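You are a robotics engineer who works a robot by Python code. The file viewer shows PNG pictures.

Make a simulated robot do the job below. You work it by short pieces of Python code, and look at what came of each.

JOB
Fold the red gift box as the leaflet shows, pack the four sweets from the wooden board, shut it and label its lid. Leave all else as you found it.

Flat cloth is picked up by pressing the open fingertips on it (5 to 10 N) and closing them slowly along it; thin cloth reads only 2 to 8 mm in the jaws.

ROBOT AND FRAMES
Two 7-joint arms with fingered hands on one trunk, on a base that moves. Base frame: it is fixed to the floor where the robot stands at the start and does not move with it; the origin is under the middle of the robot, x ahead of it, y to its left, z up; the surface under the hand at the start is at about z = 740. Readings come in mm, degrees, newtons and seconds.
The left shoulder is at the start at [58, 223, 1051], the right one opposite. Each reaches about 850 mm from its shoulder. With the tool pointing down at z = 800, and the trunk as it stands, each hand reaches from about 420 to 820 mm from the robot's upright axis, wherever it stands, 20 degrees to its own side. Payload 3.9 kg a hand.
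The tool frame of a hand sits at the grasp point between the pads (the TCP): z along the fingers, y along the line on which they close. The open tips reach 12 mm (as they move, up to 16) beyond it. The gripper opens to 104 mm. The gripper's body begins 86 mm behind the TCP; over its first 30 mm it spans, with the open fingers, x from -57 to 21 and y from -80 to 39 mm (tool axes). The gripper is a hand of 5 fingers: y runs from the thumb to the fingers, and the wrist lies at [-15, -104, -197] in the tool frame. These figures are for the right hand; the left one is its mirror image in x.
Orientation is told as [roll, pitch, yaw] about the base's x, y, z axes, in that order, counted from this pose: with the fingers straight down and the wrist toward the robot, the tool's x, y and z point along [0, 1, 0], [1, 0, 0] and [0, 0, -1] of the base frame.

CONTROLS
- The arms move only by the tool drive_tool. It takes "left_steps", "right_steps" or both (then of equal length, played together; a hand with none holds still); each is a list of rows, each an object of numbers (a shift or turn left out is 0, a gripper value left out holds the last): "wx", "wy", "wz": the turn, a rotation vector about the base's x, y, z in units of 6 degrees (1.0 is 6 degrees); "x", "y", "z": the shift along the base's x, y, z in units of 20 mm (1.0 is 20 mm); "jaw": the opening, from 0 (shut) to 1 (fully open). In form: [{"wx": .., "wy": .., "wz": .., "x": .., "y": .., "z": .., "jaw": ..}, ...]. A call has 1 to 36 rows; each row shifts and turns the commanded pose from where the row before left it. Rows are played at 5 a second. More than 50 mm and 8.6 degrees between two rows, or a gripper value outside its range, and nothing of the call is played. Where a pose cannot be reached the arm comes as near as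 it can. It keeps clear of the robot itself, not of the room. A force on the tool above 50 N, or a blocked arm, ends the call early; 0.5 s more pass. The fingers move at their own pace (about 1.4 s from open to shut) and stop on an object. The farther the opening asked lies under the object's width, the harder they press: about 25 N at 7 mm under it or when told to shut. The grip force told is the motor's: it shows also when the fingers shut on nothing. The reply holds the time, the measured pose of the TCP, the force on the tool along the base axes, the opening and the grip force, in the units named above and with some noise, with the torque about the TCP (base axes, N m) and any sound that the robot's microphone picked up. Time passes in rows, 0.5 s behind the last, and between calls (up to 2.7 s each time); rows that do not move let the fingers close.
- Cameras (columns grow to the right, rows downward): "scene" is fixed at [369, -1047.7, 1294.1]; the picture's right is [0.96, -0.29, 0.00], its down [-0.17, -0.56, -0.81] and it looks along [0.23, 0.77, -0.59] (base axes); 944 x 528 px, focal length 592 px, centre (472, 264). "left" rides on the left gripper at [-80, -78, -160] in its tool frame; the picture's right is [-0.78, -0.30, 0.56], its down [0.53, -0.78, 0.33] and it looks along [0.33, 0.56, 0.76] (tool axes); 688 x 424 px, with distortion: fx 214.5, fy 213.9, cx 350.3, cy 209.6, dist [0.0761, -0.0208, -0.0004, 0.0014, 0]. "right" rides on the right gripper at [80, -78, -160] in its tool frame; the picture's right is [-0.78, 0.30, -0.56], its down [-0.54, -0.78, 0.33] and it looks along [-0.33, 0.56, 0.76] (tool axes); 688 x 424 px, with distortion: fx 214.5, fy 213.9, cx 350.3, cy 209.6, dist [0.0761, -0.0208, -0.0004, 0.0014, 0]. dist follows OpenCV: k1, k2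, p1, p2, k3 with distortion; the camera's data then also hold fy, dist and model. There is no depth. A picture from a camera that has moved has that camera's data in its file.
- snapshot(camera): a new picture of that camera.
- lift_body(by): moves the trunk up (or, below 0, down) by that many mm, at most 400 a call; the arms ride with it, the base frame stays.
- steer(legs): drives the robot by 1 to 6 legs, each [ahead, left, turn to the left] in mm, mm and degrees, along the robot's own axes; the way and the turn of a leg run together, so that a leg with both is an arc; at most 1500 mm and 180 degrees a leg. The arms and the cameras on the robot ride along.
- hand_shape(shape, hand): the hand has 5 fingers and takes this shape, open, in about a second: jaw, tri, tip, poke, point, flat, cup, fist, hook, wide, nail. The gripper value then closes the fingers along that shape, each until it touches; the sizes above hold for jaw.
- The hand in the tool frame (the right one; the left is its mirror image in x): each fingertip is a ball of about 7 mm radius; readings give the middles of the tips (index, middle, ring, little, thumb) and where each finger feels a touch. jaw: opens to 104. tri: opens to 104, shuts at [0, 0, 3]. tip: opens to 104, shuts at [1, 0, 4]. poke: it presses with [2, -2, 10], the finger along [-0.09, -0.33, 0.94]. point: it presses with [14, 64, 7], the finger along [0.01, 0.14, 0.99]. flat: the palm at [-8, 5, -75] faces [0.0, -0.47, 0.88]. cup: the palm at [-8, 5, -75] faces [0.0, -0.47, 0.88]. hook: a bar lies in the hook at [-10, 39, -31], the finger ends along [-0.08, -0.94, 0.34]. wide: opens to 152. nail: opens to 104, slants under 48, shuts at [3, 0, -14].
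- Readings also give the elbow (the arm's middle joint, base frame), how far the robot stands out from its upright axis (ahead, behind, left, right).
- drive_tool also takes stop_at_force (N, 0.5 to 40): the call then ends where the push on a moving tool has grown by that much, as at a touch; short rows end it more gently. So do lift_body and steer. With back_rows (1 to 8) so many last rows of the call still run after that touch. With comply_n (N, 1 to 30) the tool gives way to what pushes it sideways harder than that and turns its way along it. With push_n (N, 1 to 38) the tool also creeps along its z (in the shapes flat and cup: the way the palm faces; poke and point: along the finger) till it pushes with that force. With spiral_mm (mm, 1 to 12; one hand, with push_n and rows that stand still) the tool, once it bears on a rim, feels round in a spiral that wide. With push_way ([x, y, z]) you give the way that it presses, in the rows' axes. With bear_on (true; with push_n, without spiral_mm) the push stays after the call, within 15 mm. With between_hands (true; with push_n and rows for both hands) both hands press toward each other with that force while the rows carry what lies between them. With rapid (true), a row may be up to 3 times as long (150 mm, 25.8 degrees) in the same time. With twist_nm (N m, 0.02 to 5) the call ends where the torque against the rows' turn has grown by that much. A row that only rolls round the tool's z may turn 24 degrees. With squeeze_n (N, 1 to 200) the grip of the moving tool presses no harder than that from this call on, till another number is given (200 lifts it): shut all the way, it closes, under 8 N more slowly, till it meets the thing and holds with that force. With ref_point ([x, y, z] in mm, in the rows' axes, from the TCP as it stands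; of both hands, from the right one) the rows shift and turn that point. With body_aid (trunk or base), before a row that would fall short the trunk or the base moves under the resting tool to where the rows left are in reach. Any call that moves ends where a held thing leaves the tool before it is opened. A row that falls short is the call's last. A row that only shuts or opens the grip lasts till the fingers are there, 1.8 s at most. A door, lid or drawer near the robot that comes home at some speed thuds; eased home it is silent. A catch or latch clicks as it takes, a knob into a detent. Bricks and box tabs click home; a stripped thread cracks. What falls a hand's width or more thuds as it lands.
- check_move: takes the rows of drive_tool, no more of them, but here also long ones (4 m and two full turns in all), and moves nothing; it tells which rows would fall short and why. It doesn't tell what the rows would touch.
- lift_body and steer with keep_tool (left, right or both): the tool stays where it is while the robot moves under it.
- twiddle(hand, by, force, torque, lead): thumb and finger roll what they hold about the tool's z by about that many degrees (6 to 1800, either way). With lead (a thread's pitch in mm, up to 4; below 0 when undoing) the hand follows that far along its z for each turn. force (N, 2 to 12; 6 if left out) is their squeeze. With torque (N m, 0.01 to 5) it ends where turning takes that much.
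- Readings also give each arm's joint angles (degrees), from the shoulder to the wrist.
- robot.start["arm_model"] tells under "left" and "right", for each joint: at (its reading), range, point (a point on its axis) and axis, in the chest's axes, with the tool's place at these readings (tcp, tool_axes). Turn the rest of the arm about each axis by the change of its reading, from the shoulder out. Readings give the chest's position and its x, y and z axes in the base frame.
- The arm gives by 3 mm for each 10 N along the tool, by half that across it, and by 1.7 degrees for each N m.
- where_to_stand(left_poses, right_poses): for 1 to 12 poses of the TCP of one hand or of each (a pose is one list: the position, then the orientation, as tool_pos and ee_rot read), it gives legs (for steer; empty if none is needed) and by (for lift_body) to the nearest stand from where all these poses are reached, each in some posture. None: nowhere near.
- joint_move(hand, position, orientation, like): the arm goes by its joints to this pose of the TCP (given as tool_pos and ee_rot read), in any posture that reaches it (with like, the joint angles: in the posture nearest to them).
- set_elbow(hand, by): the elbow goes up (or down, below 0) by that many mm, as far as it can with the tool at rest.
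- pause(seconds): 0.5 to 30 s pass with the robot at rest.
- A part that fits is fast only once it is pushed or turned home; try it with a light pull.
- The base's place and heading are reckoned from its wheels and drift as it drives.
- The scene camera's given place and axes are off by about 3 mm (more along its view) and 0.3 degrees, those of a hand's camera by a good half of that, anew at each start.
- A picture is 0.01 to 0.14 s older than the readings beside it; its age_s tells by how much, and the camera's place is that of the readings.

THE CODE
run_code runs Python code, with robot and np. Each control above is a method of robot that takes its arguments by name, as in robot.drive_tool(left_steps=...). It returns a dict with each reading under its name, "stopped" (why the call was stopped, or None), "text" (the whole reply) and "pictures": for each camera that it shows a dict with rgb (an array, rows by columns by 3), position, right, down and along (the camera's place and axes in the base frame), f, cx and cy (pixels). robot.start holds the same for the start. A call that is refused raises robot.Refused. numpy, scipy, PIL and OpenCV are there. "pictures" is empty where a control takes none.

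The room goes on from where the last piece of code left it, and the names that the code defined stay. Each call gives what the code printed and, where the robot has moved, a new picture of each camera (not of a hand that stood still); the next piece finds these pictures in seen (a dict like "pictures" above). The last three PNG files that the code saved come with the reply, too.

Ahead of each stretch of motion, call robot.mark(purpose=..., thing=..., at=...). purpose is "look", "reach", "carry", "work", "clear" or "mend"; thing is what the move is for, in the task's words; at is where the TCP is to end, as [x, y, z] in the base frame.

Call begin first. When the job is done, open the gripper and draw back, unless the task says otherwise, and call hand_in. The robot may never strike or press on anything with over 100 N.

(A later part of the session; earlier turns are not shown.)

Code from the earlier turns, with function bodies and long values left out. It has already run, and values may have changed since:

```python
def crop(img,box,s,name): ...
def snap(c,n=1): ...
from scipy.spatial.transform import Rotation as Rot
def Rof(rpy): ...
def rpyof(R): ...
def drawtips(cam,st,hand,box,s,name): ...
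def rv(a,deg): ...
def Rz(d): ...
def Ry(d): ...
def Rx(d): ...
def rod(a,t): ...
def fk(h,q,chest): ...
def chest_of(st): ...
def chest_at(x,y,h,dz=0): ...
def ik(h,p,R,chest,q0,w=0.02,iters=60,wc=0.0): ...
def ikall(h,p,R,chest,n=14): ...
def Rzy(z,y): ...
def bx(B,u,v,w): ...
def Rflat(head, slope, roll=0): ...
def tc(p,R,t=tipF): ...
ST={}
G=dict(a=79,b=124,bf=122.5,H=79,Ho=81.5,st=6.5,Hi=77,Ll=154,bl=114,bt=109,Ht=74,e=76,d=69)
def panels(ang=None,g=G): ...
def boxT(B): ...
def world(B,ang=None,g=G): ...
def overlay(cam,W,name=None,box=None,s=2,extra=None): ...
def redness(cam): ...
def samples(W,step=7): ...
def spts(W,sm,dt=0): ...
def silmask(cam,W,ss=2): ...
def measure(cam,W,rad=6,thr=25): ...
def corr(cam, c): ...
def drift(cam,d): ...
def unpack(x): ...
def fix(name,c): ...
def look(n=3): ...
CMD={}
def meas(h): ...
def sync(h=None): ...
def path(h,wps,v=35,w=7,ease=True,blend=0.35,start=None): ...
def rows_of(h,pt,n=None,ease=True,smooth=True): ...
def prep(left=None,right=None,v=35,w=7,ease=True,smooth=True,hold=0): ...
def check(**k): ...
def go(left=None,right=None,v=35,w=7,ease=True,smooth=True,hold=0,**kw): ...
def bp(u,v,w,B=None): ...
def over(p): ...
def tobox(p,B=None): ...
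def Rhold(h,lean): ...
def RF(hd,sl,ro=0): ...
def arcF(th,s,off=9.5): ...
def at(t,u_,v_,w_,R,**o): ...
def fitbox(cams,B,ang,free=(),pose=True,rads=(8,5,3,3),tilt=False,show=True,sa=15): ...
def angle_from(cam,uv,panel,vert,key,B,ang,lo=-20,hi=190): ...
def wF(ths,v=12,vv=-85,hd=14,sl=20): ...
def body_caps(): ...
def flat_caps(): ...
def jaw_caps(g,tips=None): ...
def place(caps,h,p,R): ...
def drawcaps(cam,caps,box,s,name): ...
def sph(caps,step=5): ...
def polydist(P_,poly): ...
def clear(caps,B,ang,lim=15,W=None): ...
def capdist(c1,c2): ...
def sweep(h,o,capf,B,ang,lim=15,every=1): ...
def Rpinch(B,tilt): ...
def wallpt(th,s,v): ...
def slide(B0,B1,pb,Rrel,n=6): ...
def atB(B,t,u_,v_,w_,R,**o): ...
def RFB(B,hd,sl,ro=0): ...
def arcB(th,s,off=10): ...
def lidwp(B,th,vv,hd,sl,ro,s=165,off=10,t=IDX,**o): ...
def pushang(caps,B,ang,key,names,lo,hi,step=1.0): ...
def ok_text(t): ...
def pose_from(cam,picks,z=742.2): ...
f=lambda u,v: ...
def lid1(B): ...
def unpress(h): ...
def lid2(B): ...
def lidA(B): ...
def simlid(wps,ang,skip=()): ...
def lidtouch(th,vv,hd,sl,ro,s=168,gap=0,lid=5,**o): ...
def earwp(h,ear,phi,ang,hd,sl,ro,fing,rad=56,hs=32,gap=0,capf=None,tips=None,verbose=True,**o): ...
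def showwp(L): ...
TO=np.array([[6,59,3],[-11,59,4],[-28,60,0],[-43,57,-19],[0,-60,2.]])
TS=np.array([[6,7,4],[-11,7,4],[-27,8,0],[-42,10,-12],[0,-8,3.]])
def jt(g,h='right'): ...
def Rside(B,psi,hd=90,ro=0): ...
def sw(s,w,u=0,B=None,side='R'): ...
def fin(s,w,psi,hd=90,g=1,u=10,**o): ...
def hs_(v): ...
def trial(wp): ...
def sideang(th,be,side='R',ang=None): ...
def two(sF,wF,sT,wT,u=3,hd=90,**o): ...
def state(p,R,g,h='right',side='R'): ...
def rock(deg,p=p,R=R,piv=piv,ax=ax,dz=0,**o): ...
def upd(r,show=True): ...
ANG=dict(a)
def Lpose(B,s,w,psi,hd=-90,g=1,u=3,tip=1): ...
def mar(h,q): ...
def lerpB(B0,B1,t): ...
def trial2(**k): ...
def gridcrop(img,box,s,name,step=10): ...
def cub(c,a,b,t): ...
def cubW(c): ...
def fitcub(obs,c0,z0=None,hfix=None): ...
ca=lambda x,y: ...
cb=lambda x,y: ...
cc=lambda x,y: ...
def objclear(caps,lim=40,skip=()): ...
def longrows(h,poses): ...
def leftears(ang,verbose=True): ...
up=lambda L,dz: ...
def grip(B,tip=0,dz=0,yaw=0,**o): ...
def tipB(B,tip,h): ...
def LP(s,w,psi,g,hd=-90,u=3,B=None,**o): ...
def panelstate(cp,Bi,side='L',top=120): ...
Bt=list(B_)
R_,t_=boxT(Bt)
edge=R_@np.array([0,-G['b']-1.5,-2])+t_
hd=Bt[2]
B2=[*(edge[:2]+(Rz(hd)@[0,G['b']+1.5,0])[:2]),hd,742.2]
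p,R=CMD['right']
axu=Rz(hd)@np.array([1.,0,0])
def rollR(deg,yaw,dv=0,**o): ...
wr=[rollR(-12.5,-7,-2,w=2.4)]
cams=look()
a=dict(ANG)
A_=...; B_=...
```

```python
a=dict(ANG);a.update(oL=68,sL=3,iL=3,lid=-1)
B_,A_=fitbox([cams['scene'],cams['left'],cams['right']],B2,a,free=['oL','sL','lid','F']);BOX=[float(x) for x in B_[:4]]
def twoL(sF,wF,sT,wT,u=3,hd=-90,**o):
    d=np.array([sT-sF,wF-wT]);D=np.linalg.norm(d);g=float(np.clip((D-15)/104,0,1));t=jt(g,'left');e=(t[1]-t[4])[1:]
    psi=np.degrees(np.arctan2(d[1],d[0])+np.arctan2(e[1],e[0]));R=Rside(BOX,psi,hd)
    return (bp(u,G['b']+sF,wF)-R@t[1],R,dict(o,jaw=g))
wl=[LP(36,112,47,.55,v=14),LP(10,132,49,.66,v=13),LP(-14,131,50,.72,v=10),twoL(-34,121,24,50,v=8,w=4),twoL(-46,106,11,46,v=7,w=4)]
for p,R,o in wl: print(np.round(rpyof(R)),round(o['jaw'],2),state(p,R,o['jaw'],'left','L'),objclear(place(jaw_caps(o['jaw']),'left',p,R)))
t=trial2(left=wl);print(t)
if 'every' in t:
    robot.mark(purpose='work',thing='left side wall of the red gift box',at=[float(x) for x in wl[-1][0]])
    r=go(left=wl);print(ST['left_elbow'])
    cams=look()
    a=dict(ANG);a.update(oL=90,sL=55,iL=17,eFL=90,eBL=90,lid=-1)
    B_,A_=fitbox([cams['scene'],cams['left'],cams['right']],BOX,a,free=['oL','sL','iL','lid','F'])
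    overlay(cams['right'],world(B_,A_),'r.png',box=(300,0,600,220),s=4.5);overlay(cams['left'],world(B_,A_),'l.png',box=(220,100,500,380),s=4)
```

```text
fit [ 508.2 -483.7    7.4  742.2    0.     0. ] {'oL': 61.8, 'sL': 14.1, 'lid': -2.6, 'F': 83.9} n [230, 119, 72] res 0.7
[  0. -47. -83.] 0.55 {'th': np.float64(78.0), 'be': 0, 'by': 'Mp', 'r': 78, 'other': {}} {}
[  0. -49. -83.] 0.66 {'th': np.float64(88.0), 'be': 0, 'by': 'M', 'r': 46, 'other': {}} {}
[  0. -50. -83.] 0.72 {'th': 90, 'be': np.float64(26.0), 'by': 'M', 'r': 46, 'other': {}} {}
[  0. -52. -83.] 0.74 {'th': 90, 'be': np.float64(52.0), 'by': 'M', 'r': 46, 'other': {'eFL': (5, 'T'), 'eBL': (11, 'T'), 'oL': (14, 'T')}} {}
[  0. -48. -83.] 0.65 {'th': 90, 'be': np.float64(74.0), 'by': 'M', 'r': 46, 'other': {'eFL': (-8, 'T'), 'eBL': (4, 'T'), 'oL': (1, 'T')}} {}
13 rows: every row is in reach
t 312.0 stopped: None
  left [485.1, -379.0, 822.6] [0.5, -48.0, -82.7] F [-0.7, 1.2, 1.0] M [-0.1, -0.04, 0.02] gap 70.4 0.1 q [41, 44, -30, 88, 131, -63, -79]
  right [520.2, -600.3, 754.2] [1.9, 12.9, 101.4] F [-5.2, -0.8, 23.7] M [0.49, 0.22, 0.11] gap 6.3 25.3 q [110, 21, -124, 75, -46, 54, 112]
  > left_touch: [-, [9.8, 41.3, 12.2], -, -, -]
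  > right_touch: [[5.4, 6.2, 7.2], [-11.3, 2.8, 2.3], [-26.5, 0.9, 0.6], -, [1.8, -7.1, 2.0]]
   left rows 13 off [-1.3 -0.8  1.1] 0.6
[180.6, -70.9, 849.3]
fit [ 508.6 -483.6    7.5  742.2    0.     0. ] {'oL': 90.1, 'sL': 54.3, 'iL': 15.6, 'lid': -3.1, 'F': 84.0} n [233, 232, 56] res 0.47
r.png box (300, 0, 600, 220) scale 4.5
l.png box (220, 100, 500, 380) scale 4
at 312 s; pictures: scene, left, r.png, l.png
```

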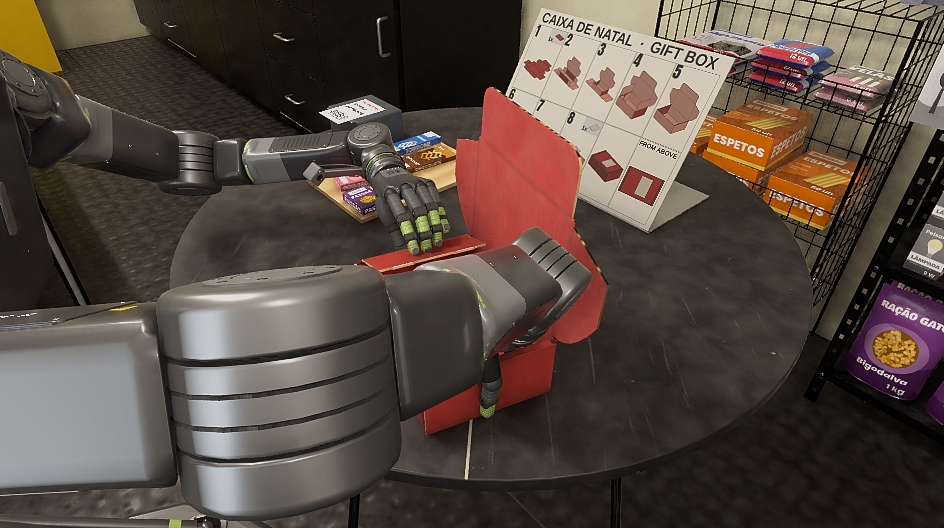

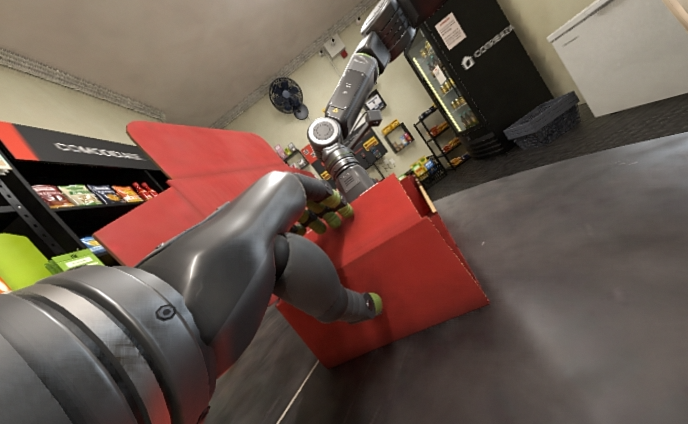

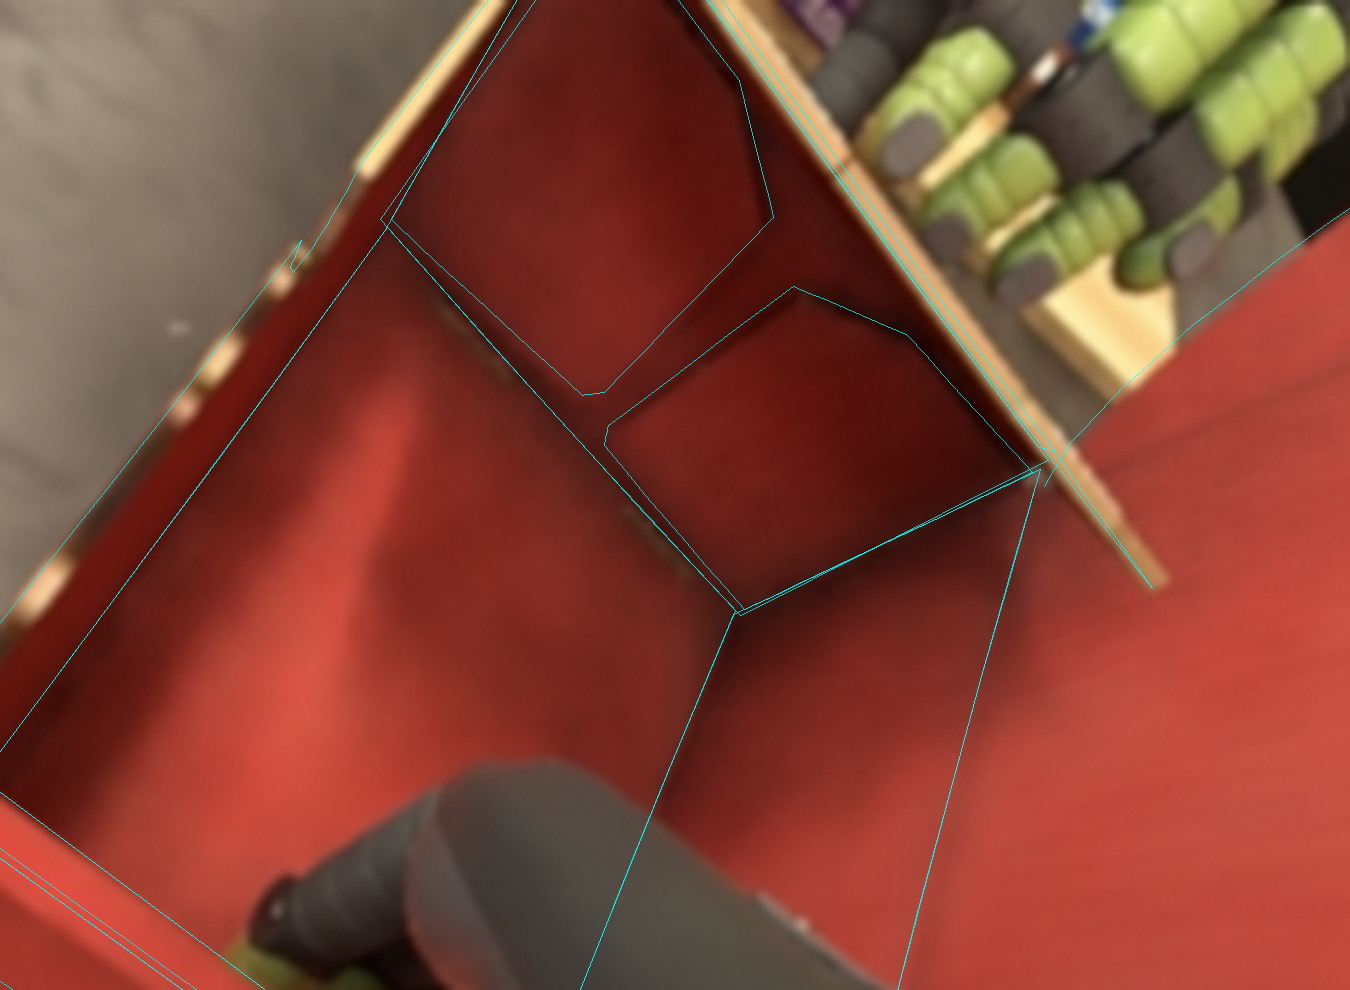

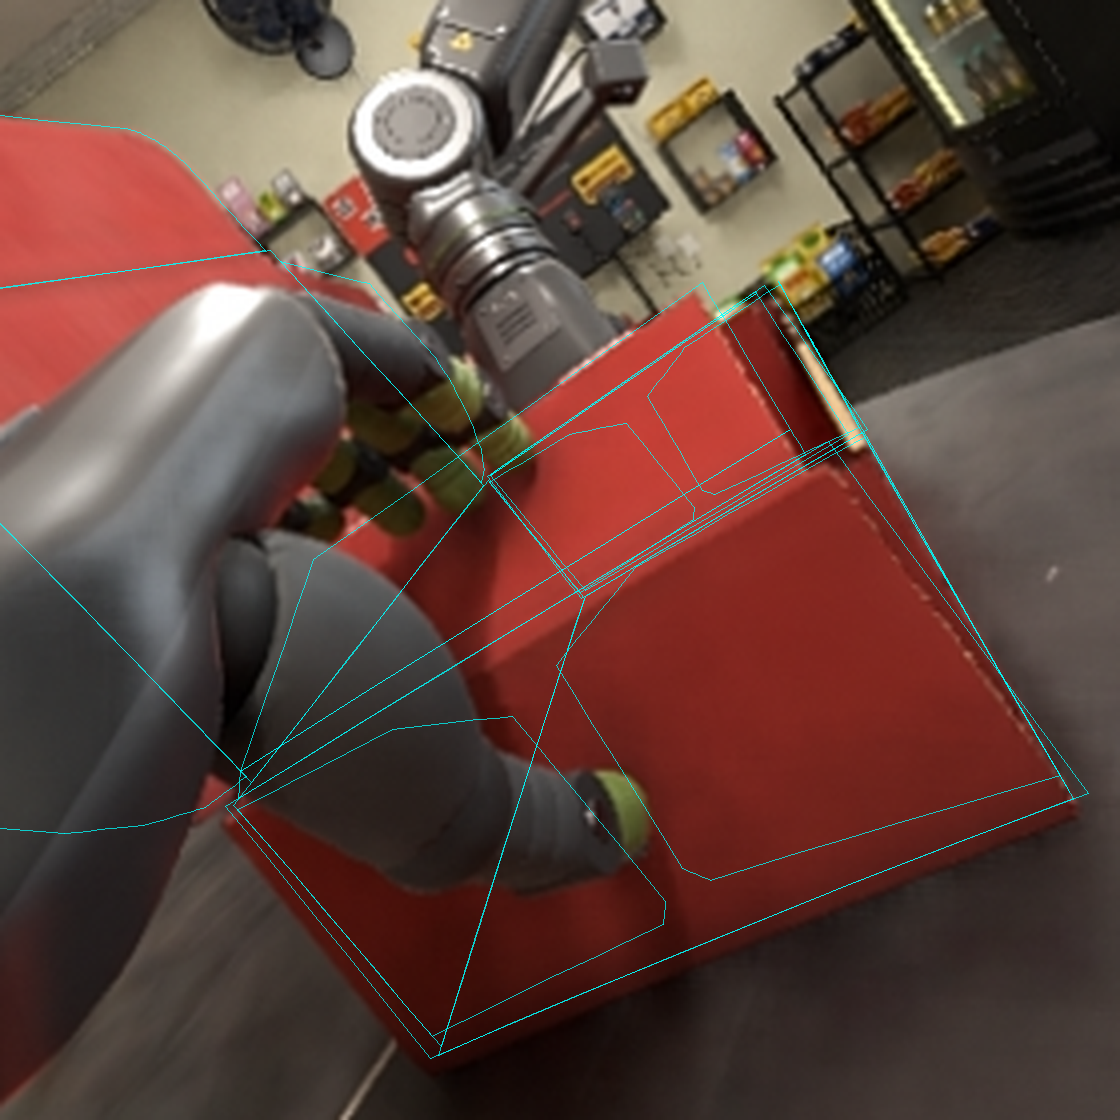

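```python
BOX=[float(x) for x in B_[:4]];ANG.update(F=84.5,Bk=87,lid=-2,eFL=90,eBL=90,oL=90)
wl=[twoL(-53,89,9.5,44,v=8,w=4.5),twoL(-52,68,9.5,41,v=8,w=4.5),twoL(-46,47,9.5,34,v=8,w=4.5),twoL(-39,30,9.5,27,v=7,w=4.5),twoL(-33,24,9.5,24,v=6,w=4.5)]
for p,R,o in wl: print(np.round(rpyof(R)),round(o['jaw'],2),state(p,R,o['jaw'],'left','L'))
t=trial2(left=wl);print(t)
if 'every' in t:
    robot.mark(purpose='work',thing='left inner wall of the red gift box',at=[float(x) for x in wl[-1][0]])
    r=go(left=wl,stop_at_force=9);print(ST['left_elbow'],ST['left_fingertips'])
    cams=look()
    crop(cams['right']['rgb'],(330,0,600,220),5,'r.png');crop(cams['left']['rgb'],(220,100,500,380),4,'l.png')
```

```text
[  0. -37. -82.] 0.6 {'th': 90, 'be': np.float64(94.0), 'by': 'M', 'r': 48, 'other': {'eFL': (1, 'T'), 'eBL': (8, 'T'), 'oL': (-1, 'T')}}
[  0. -25. -82.] 0.5 {'th': 90, 'be': np.float64(118.0), 'by': 'M', 'r': 48, 'other': {'eFL': (1, 'T'), 'eBL': (7, 'T'), 'oL': (-1, 'T')}}
[ -0. -15. -82.] 0.4 {'th': 90, 'be': np.float64(140.0), 'by': 'M', 'r': 52, 'other': {'eFL': (1, 'T'), 'eBL': (7, 'T'), 'oL': (-1, 'T')}}
[  0.  -5. -82.] 0.32 {'th': 90, 'be': np.float64(156.0), 'by': 'M', 'r': 60, 'other': {'eFL': (1, 'T'), 'eBL': (7, 'T'), 'oL': (-1, 'T'), 'sL': (11, 'Tb')}}
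[  0.  -2. -82.] 0.26 {'th': 90, 'be': np.float64(162.0), 'by': 'M', 'r': 62, 'other': {'eFL': (1, 'T'), 'eBL': (7, 'T'), 'oL': (-1, 'T'), 'sL': (10, 'Tb')}}
12 rows: every row is in reach
t 315.1 stopped: None
  left [484.1, -373.5, 770.4] [0.1, -1.5, -82.3] F [-1.3, 2.9, 2.7] M [0.05, 0.0, 0.02] gap 30.7 12.1 q [65, 44, -56, 96, 92, -70, -42]
  right [520.2, -600.3, 754.2] [1.9, 13.0, 101.4] F [-4.6, -1.8, 24.3] M [0.46, 0.2, 0.1] gap 6.3 24.9 q [110, 21, -124, 75, -46, 54, 112]
  > left_touch: [[-6.0, 13.1, 4.9], -, -, -, [-0.6, -13.2, 2.0]]
  > right_touch: [[5.7, 6.5, 6.9], [-11.1, 2.8, 3.6], [-26.9, 1.3, 1.2], -, [2.5, -6.8, 2.2]]
   left rows 12 off [-2.1  1.4  0. ] 0.3
[253.4, -75.1, 921.5] [[-6.4, 18.6, 3.1], [11.0, 22.0, 3.2], [27.3, 22.9, -0.4], [41.3, 20.5, -11.5], [0.0, -18.8, 2.1]]
at 315 s; pictures: scene, left, r.png, l.png
```

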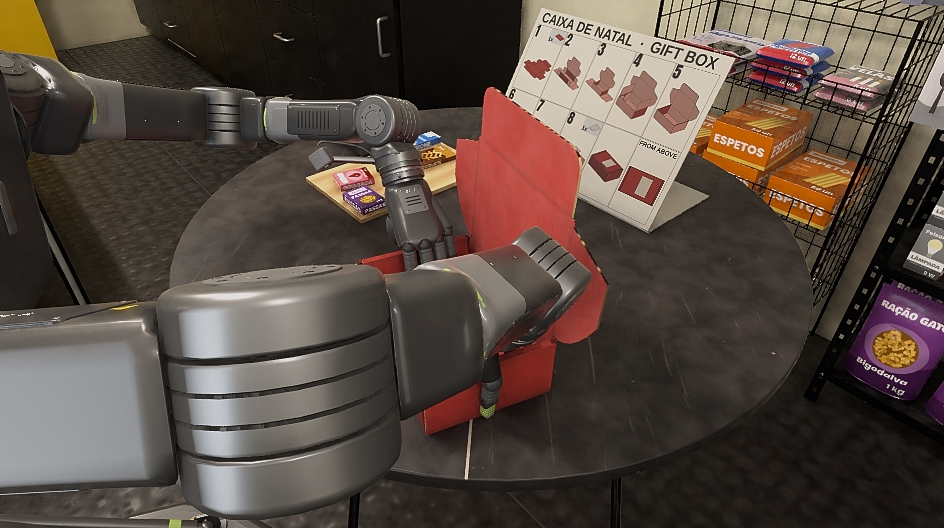

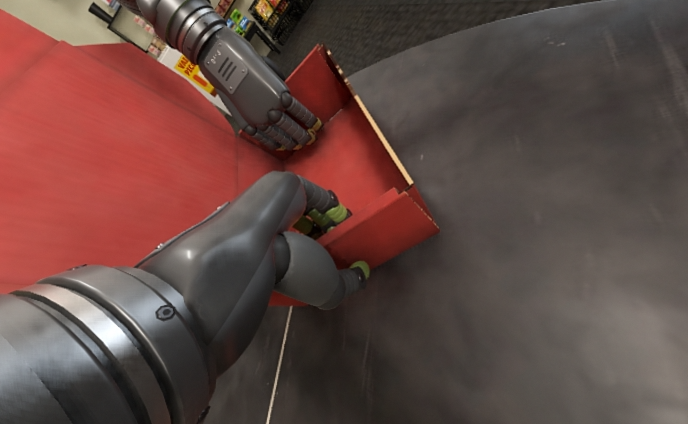

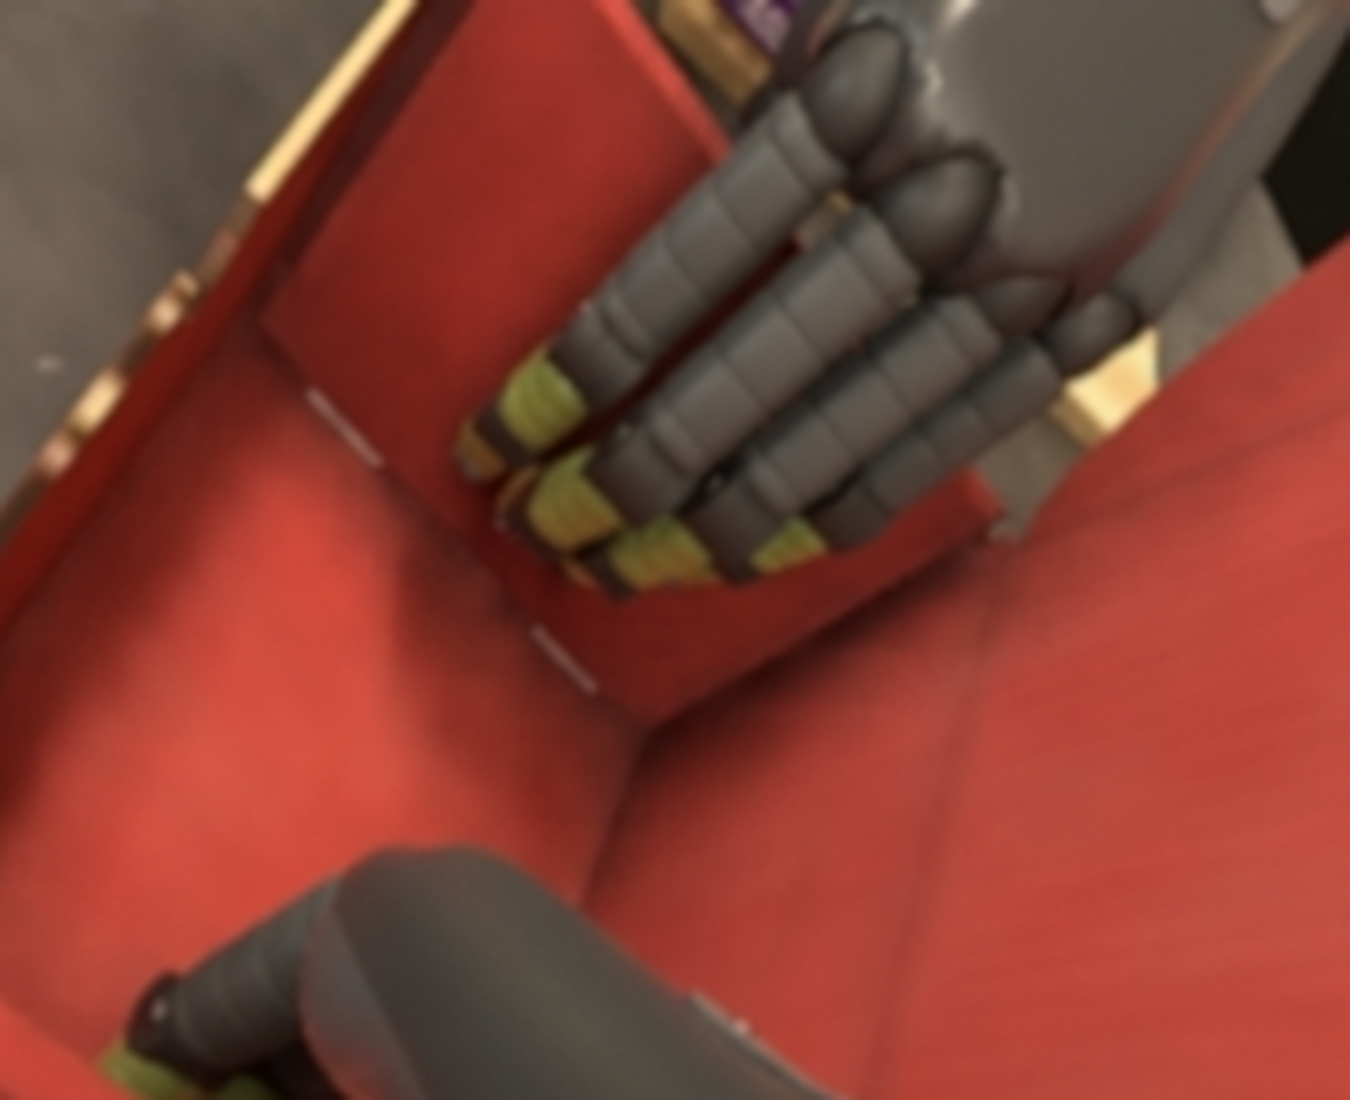

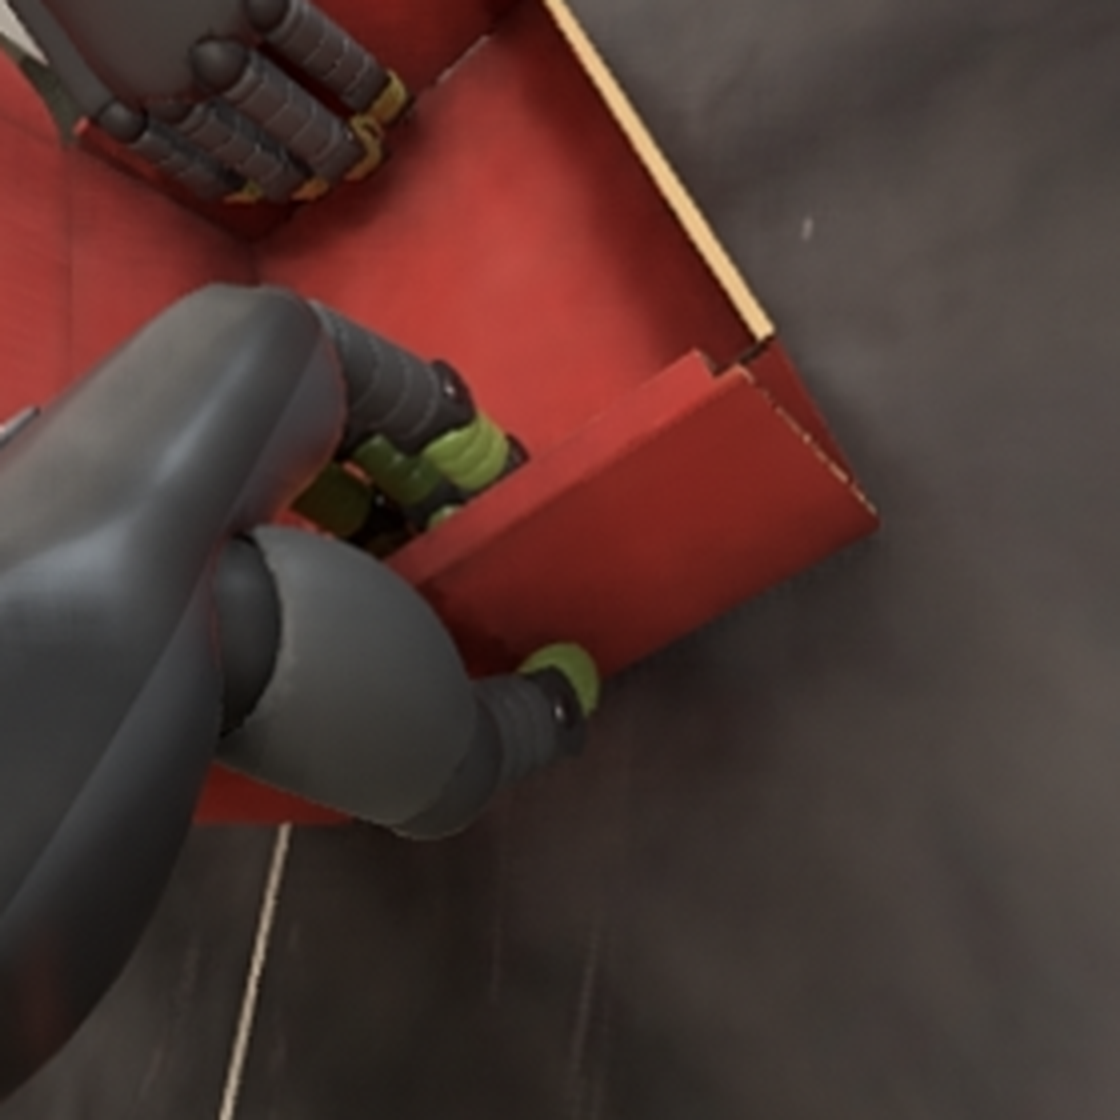

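```python
import inspect
C=look(3)
from PIL import Image
for k in C:
    im=Image.fromarray(C[k]['rgb']);im=im.resize((im.width*2,im.height*2),Image.LANCZOS);im.save(f'cur_{k}.png')
print(TS,TO)
```

```text
[[  6.   7.   4.]
 [-11.   7.   4.]
 [-27.   8.   0.]
 [-42.  10. -12.]
 [  0.  -8.   3.]] [[  6.  59.   3.]
 [-11.  59.   4.]
 [-28.  60.   0.]
 [-43.  57. -19.]
 [  0. -60.   2.]]
at 315 s; pictures: cur_scene.png, cur_left.png, cur_right.png
```

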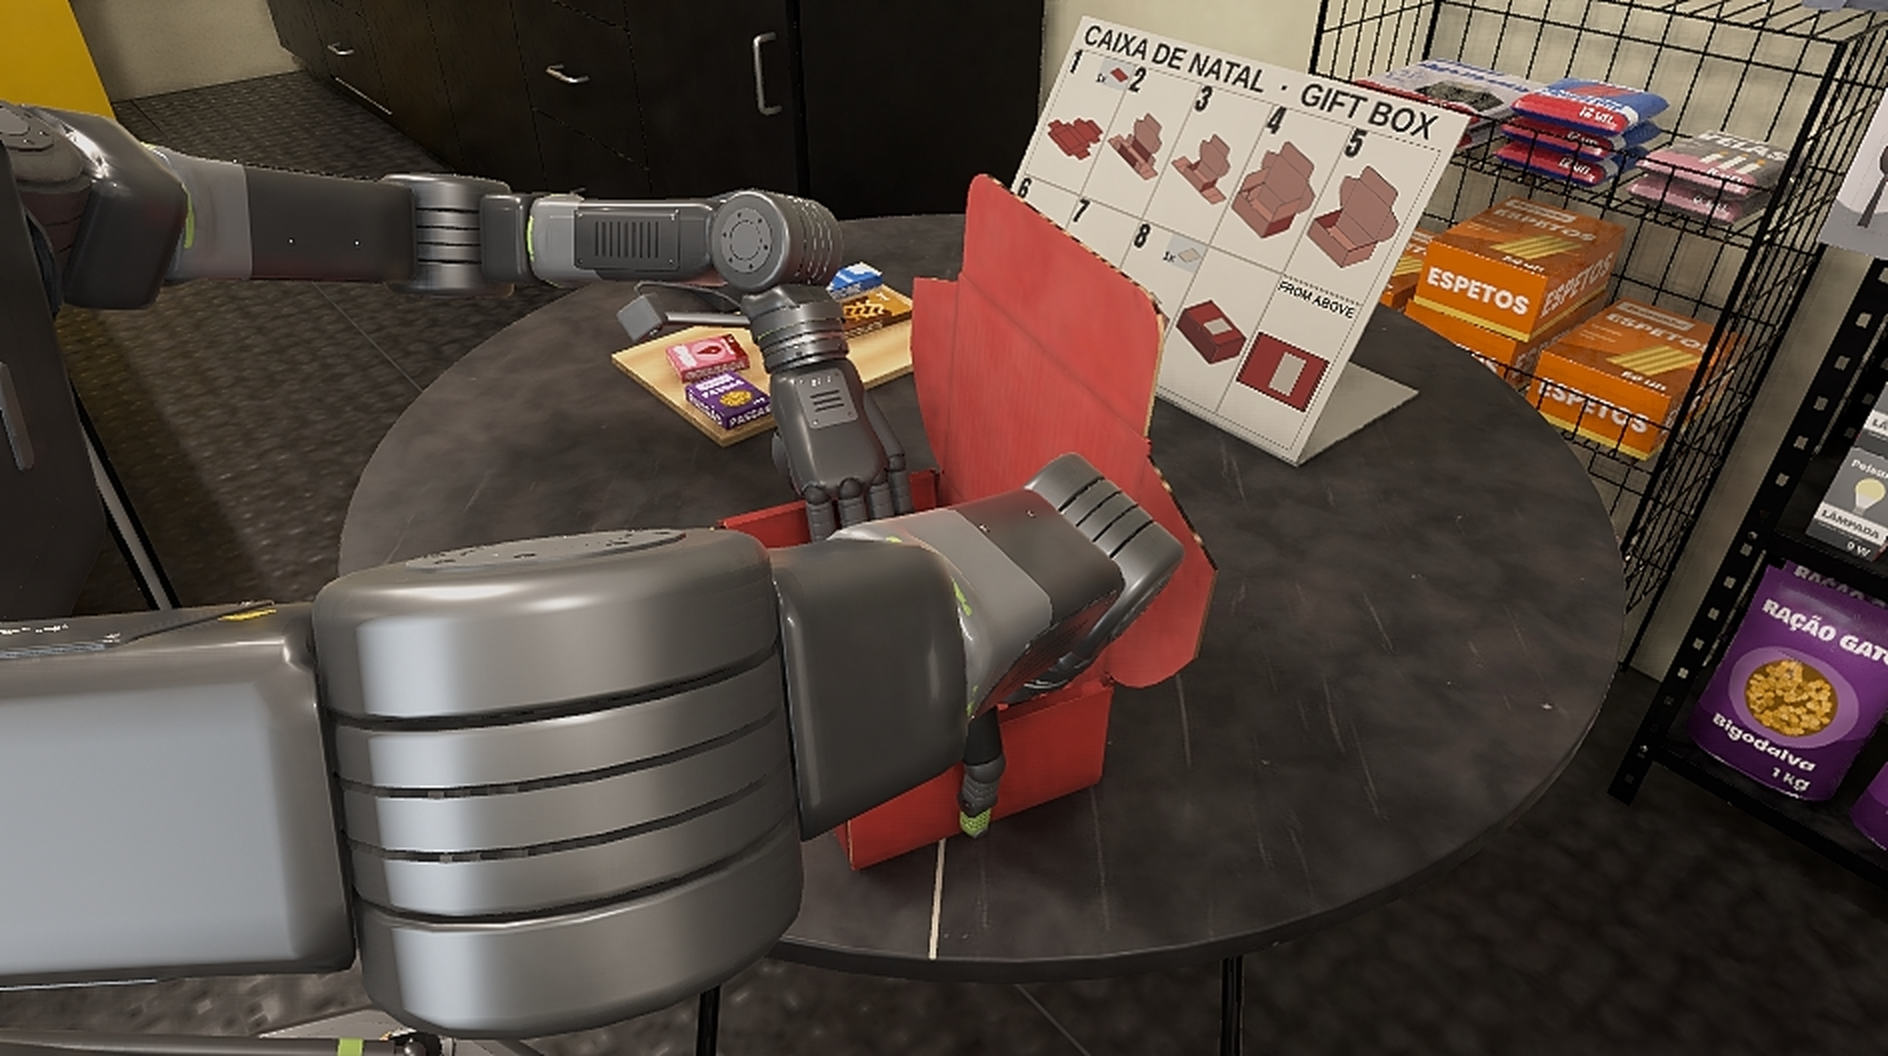

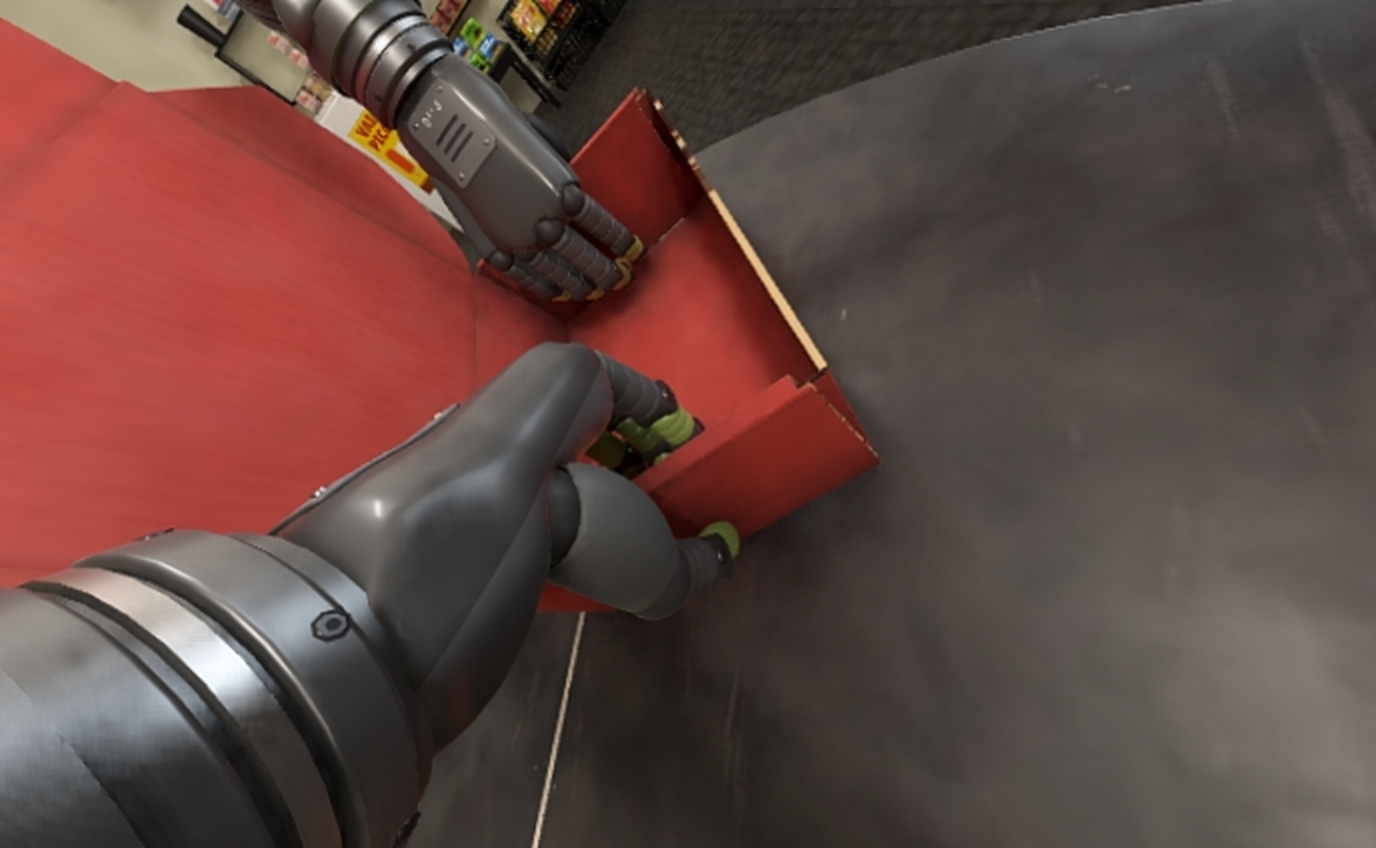

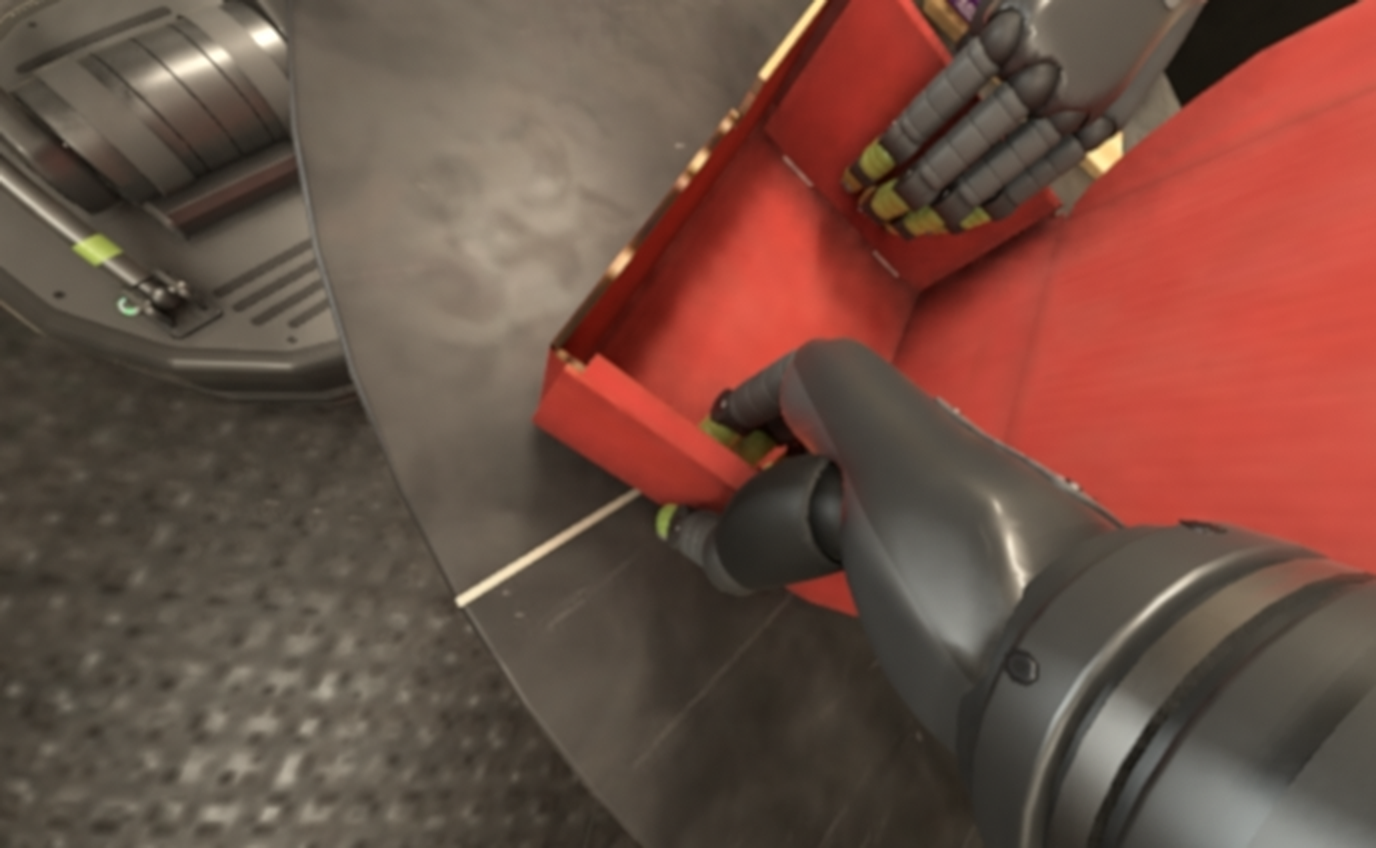

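```python
p,R=meas('left');tp=np.array(ST['left_fingertips'])
for n,t in zip('IMRLT',tp): 
    q=tobox(p+R@t);print(n,q.round(1),'s',round(q[1]-G['b'],1))
print(G)
print('TCP',tobox(p),tobox(CMD['left'][0]))
crop(C['right']['rgb'],(360,30,500,170),8,'c1.png')
```

```text
I [-16.2  93.7  24.8] s -29.1
M [ 1.2 90.4 24.8] s -32.5
R [17.5 89.6 28.4] s -33.2
L [31.5 92.3 39.5] s -30.5
T [ -9.9 131.1  24.8] s 8.3
{'a': 78.34571979476532, 'b': 122.8566709014539, 'bf': 120.76361285458387, 'H': 78.94142762059779, 'Ho': 80.3566162436327, 'st': 6.6536919361551465, 'Hi': 76, 'Ll': 154.30184315900902, 'bl': 112.5, 'bt': 108, 'Ht': 72.5, 'e': 75, 'd': 69}
TCP [ -9.8849084  112.40208627  27.4       ] [ -8.         110.71644566  27.38116797]
at 315 s; pictures: c1.png
```

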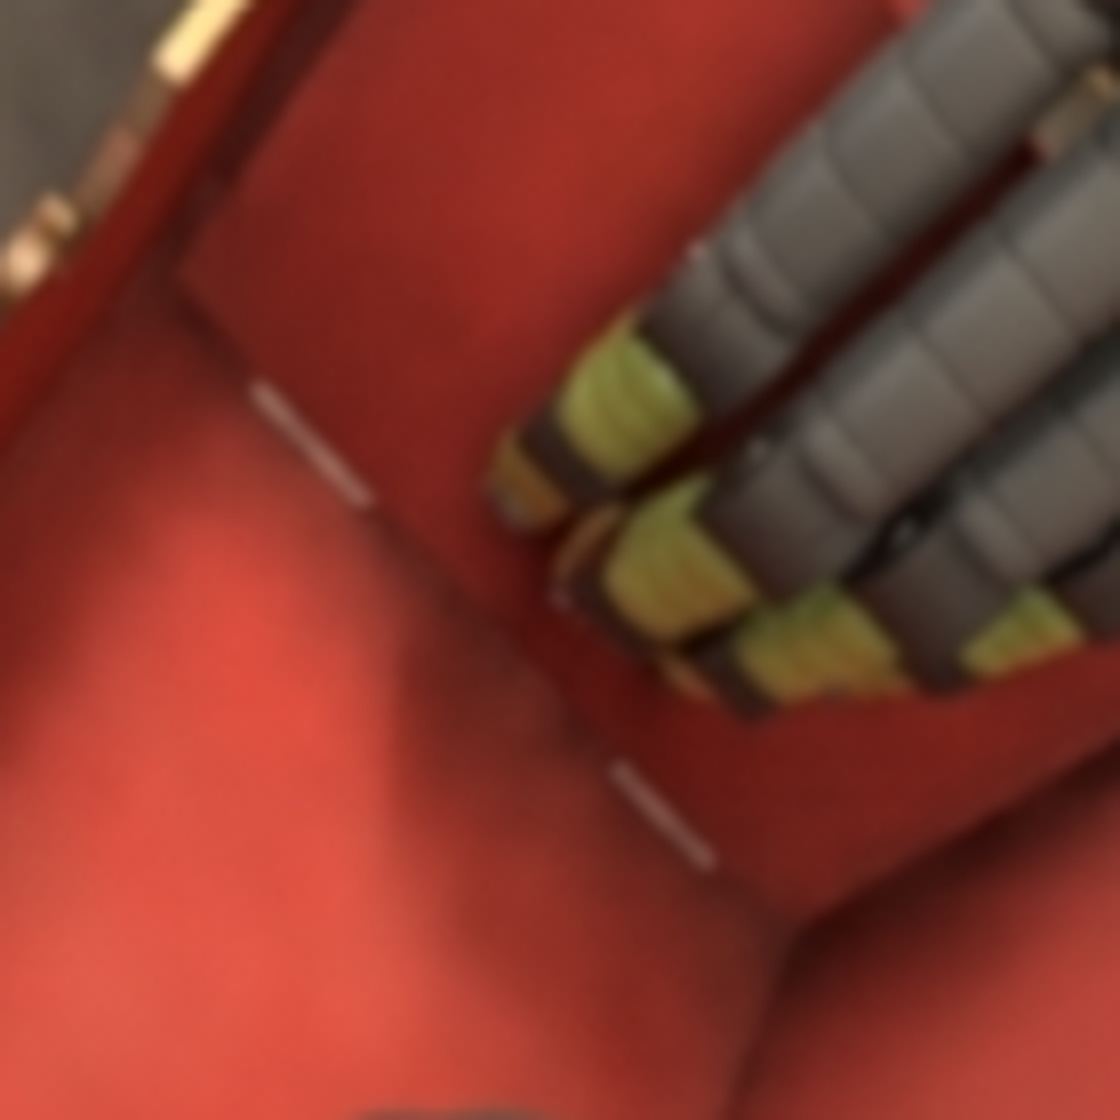

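```python
w1=twoL(-24,27.5,9,23,n=3);w2=twoL(-15.5,28.5,9,23,n=3)
print(w1[2],w2[2],rpyof(w1[1]),rpyof(w2[1]))
w1[2]['jaw']=0.10;w2[2]['jaw']=0.0
print(trial2(left=[w1,w2],hold=2))
robot.mark(purpose='work',thing='left inner wall of the red gift box',at=[float(x) for x in w2[0]])
r=go(left=[w1,w2],hold=2,stop_at_force=20)
p,R=meas('left');tp=np.array(ST['left_fingertips'])
for n,t in zip('IMRLT',tp): 
    q=tobox(p+R@t);print(n,q.round(1),'s',round(q[1]-G['b'],1))
c=fix('right',snap('right',3));crop(c['rgb'],(360,0,540,170),6,'c1.png')
```

```text
{'n': 3, 'jaw': 0.17601350929578632} {'n': 3, 'jaw': 0.09720922172095614} [  0.          -9.78743923 -82.4785023 ] [-6.36110936e-15 -1.51545913e+01 -8.24785023e+01]
9 rows: every row is in reach
t 317.5 stopped: None
  left [483.7, -364.1, 770.2] [0.0, -14.6, -82.5] F [0.5, 3.9, 0.3] M [0.1, 0.0, -0.03] gap 13.4 25.2 q [58, 48, -50, 94, 104, -63, -55]
  right [520.3, -600.4, 754.1] [1.9, 12.9, 101.4] F [-5.0, -1.6, 24.5] M [0.48, 0.18, 0.12] gap 6.3 25.2 q [110, 21, -124, 75, -46, 54, 112]
  > left_mean force: [0.6, 4.15, 0.08]
  > left_touch: [[-6.1, 5.2, 0.9], [10.4, 5.6, 1.4], [27.3, 5.8, -1.7], [41.3, 9.3, -13.2], [-0.8, -4.3, 2.2]]
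  > right_mean force: [-5.25, -1.98, 24.61]
  > right_touch: [[5.7, 5.8, 6.6], [-11.1, 4.0, 3.4], [-26.9, 1.5, 1.0], -, [2.0, -7.3, 1.8]]
   left rows 9 off [-1.3  1.6 -2. ] 0.6
I [-16.4 111.   26.3] s -11.9
M [  1.  110.9  27.8] s -12.0
R [ 17.6 110.5  31.7] s -12.3
L [ 33.1 111.7  42.7] s -11.2
T [ -9.6 130.6  24.3] s 7.8
at 318 s; pictures: scene, left, c1.png
```

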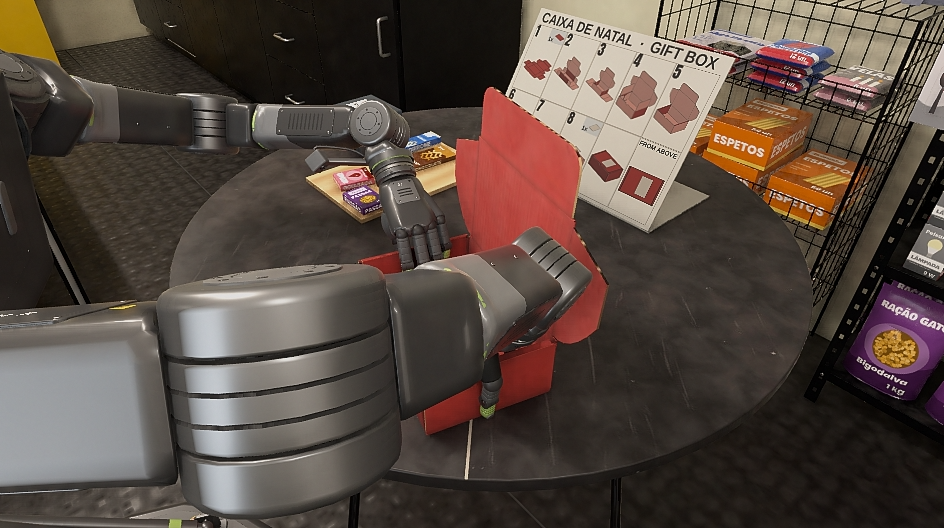

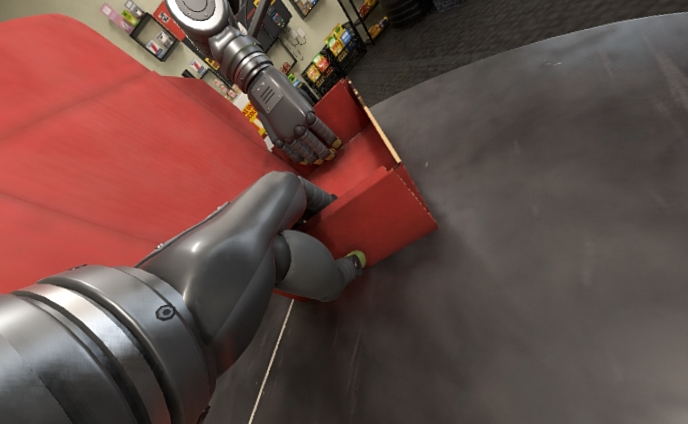

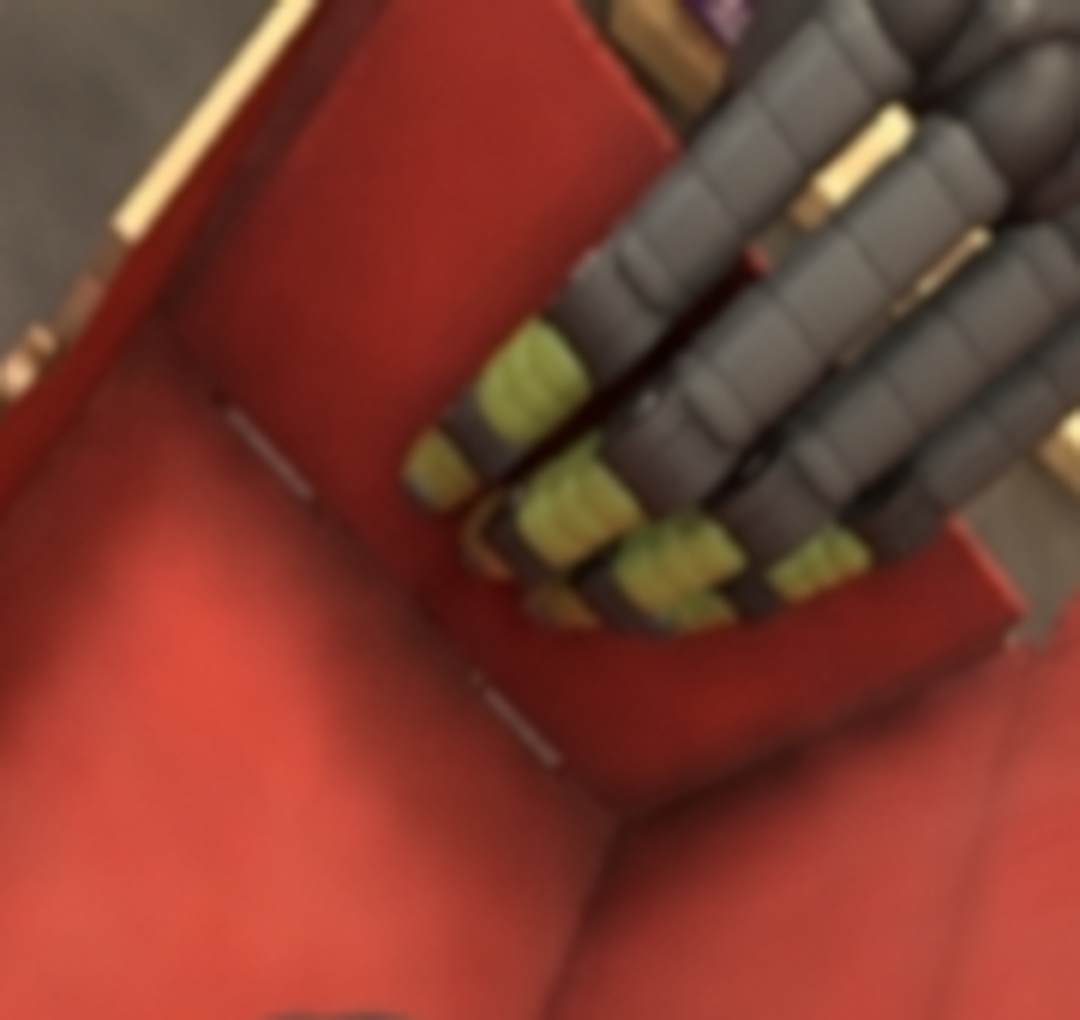

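```python
p,R=CMD['left'];uax=Rz(BOX[2])@np.array([1.,0,0]);vax=Rz(BOX[2])@np.array([0,1.,0])
pm,Rm=meas('left');piv=p+R@np.array([0,-9,2.2])
Q=Rot.from_rotvec(np.radians(12)*uax).as_matrix()
p2=piv+Q@(p-piv)+vax*2.0;R2=Q@R
print(rpyof(R2),tobox(p2))
w=[(p2,R2,dict(w=4))]
print(trial2(left=w,hold=2))
robot.mark(purpose='work',thing='left inner wall of the red gift box',at=[float(x) for x in p2])
r=go(left=w,hold=2,stop_at_force=20)
p,R=meas('left');tp=np.array(ST['left_fingertips'])
for n,t in zip('IMRLT',tp): 
    q=tobox(p+R@t);print(n,q.round(1),'s',round(q[1]-G['b'],1))
c=fix('right',snap('right',3));crop(c['rgb'],(360,0,540,170),6,'c1.png')
```

```text
[ 6.36110936e-15 -3.15459134e+00 -8.24785023e+01] [ -8.         121.28461354  27.42508427]
6 rows: every row is in reach
t 319.0 stopped: None
  left [483.6, -364.8, 770.7] [0.1, -3.3, -82.8] F [-2.2, 1.5, 1.3] M [-0.05, 0.06, -0.08] gap 9.2 25.4 q [65, 46, -56, 96, 94, -69, -44]
  right [520.2, -600.3, 754.2] [1.9, 12.9, 101.4] F [-4.6, -1.3, 23.7] M [0.46, 0.2, 0.12] gap 6.3 24.9 q [110, 21, -124, 75, -46, 54, 112]
  > left_mean force: [-0.2, 1.25, 1.83]
  > left_touch: [[-4.0, 5.0, 3.7], [11.3, 4.6, 2.8], [26.5, 4.9, -0.6], -, [0.0, -3.4, 2.3]]
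  > right_mean force: [-4.43, -1.5, 24.66]
  > right_touch: [[4.4, 5.8, 7.2], [-11.0, 3.9, 2.7], [-26.8, 0.8, 1.1], -, [1.9, -6.8, 2.0]]
   left rows 6 off [-1.2 -0.4  0.3] 0.4
I [-13.1 112.3  25.7] s -10.6
M [  1.1 111.5  25.8] s -11.3
R [ 17.6 111.   29.3] s -11.8
L [ 33.  110.5  40.5] s -12.4
T [ -9.7 129.8  25.1] s 6.9
at 319 s; pictures: scene, left, c1.png
```

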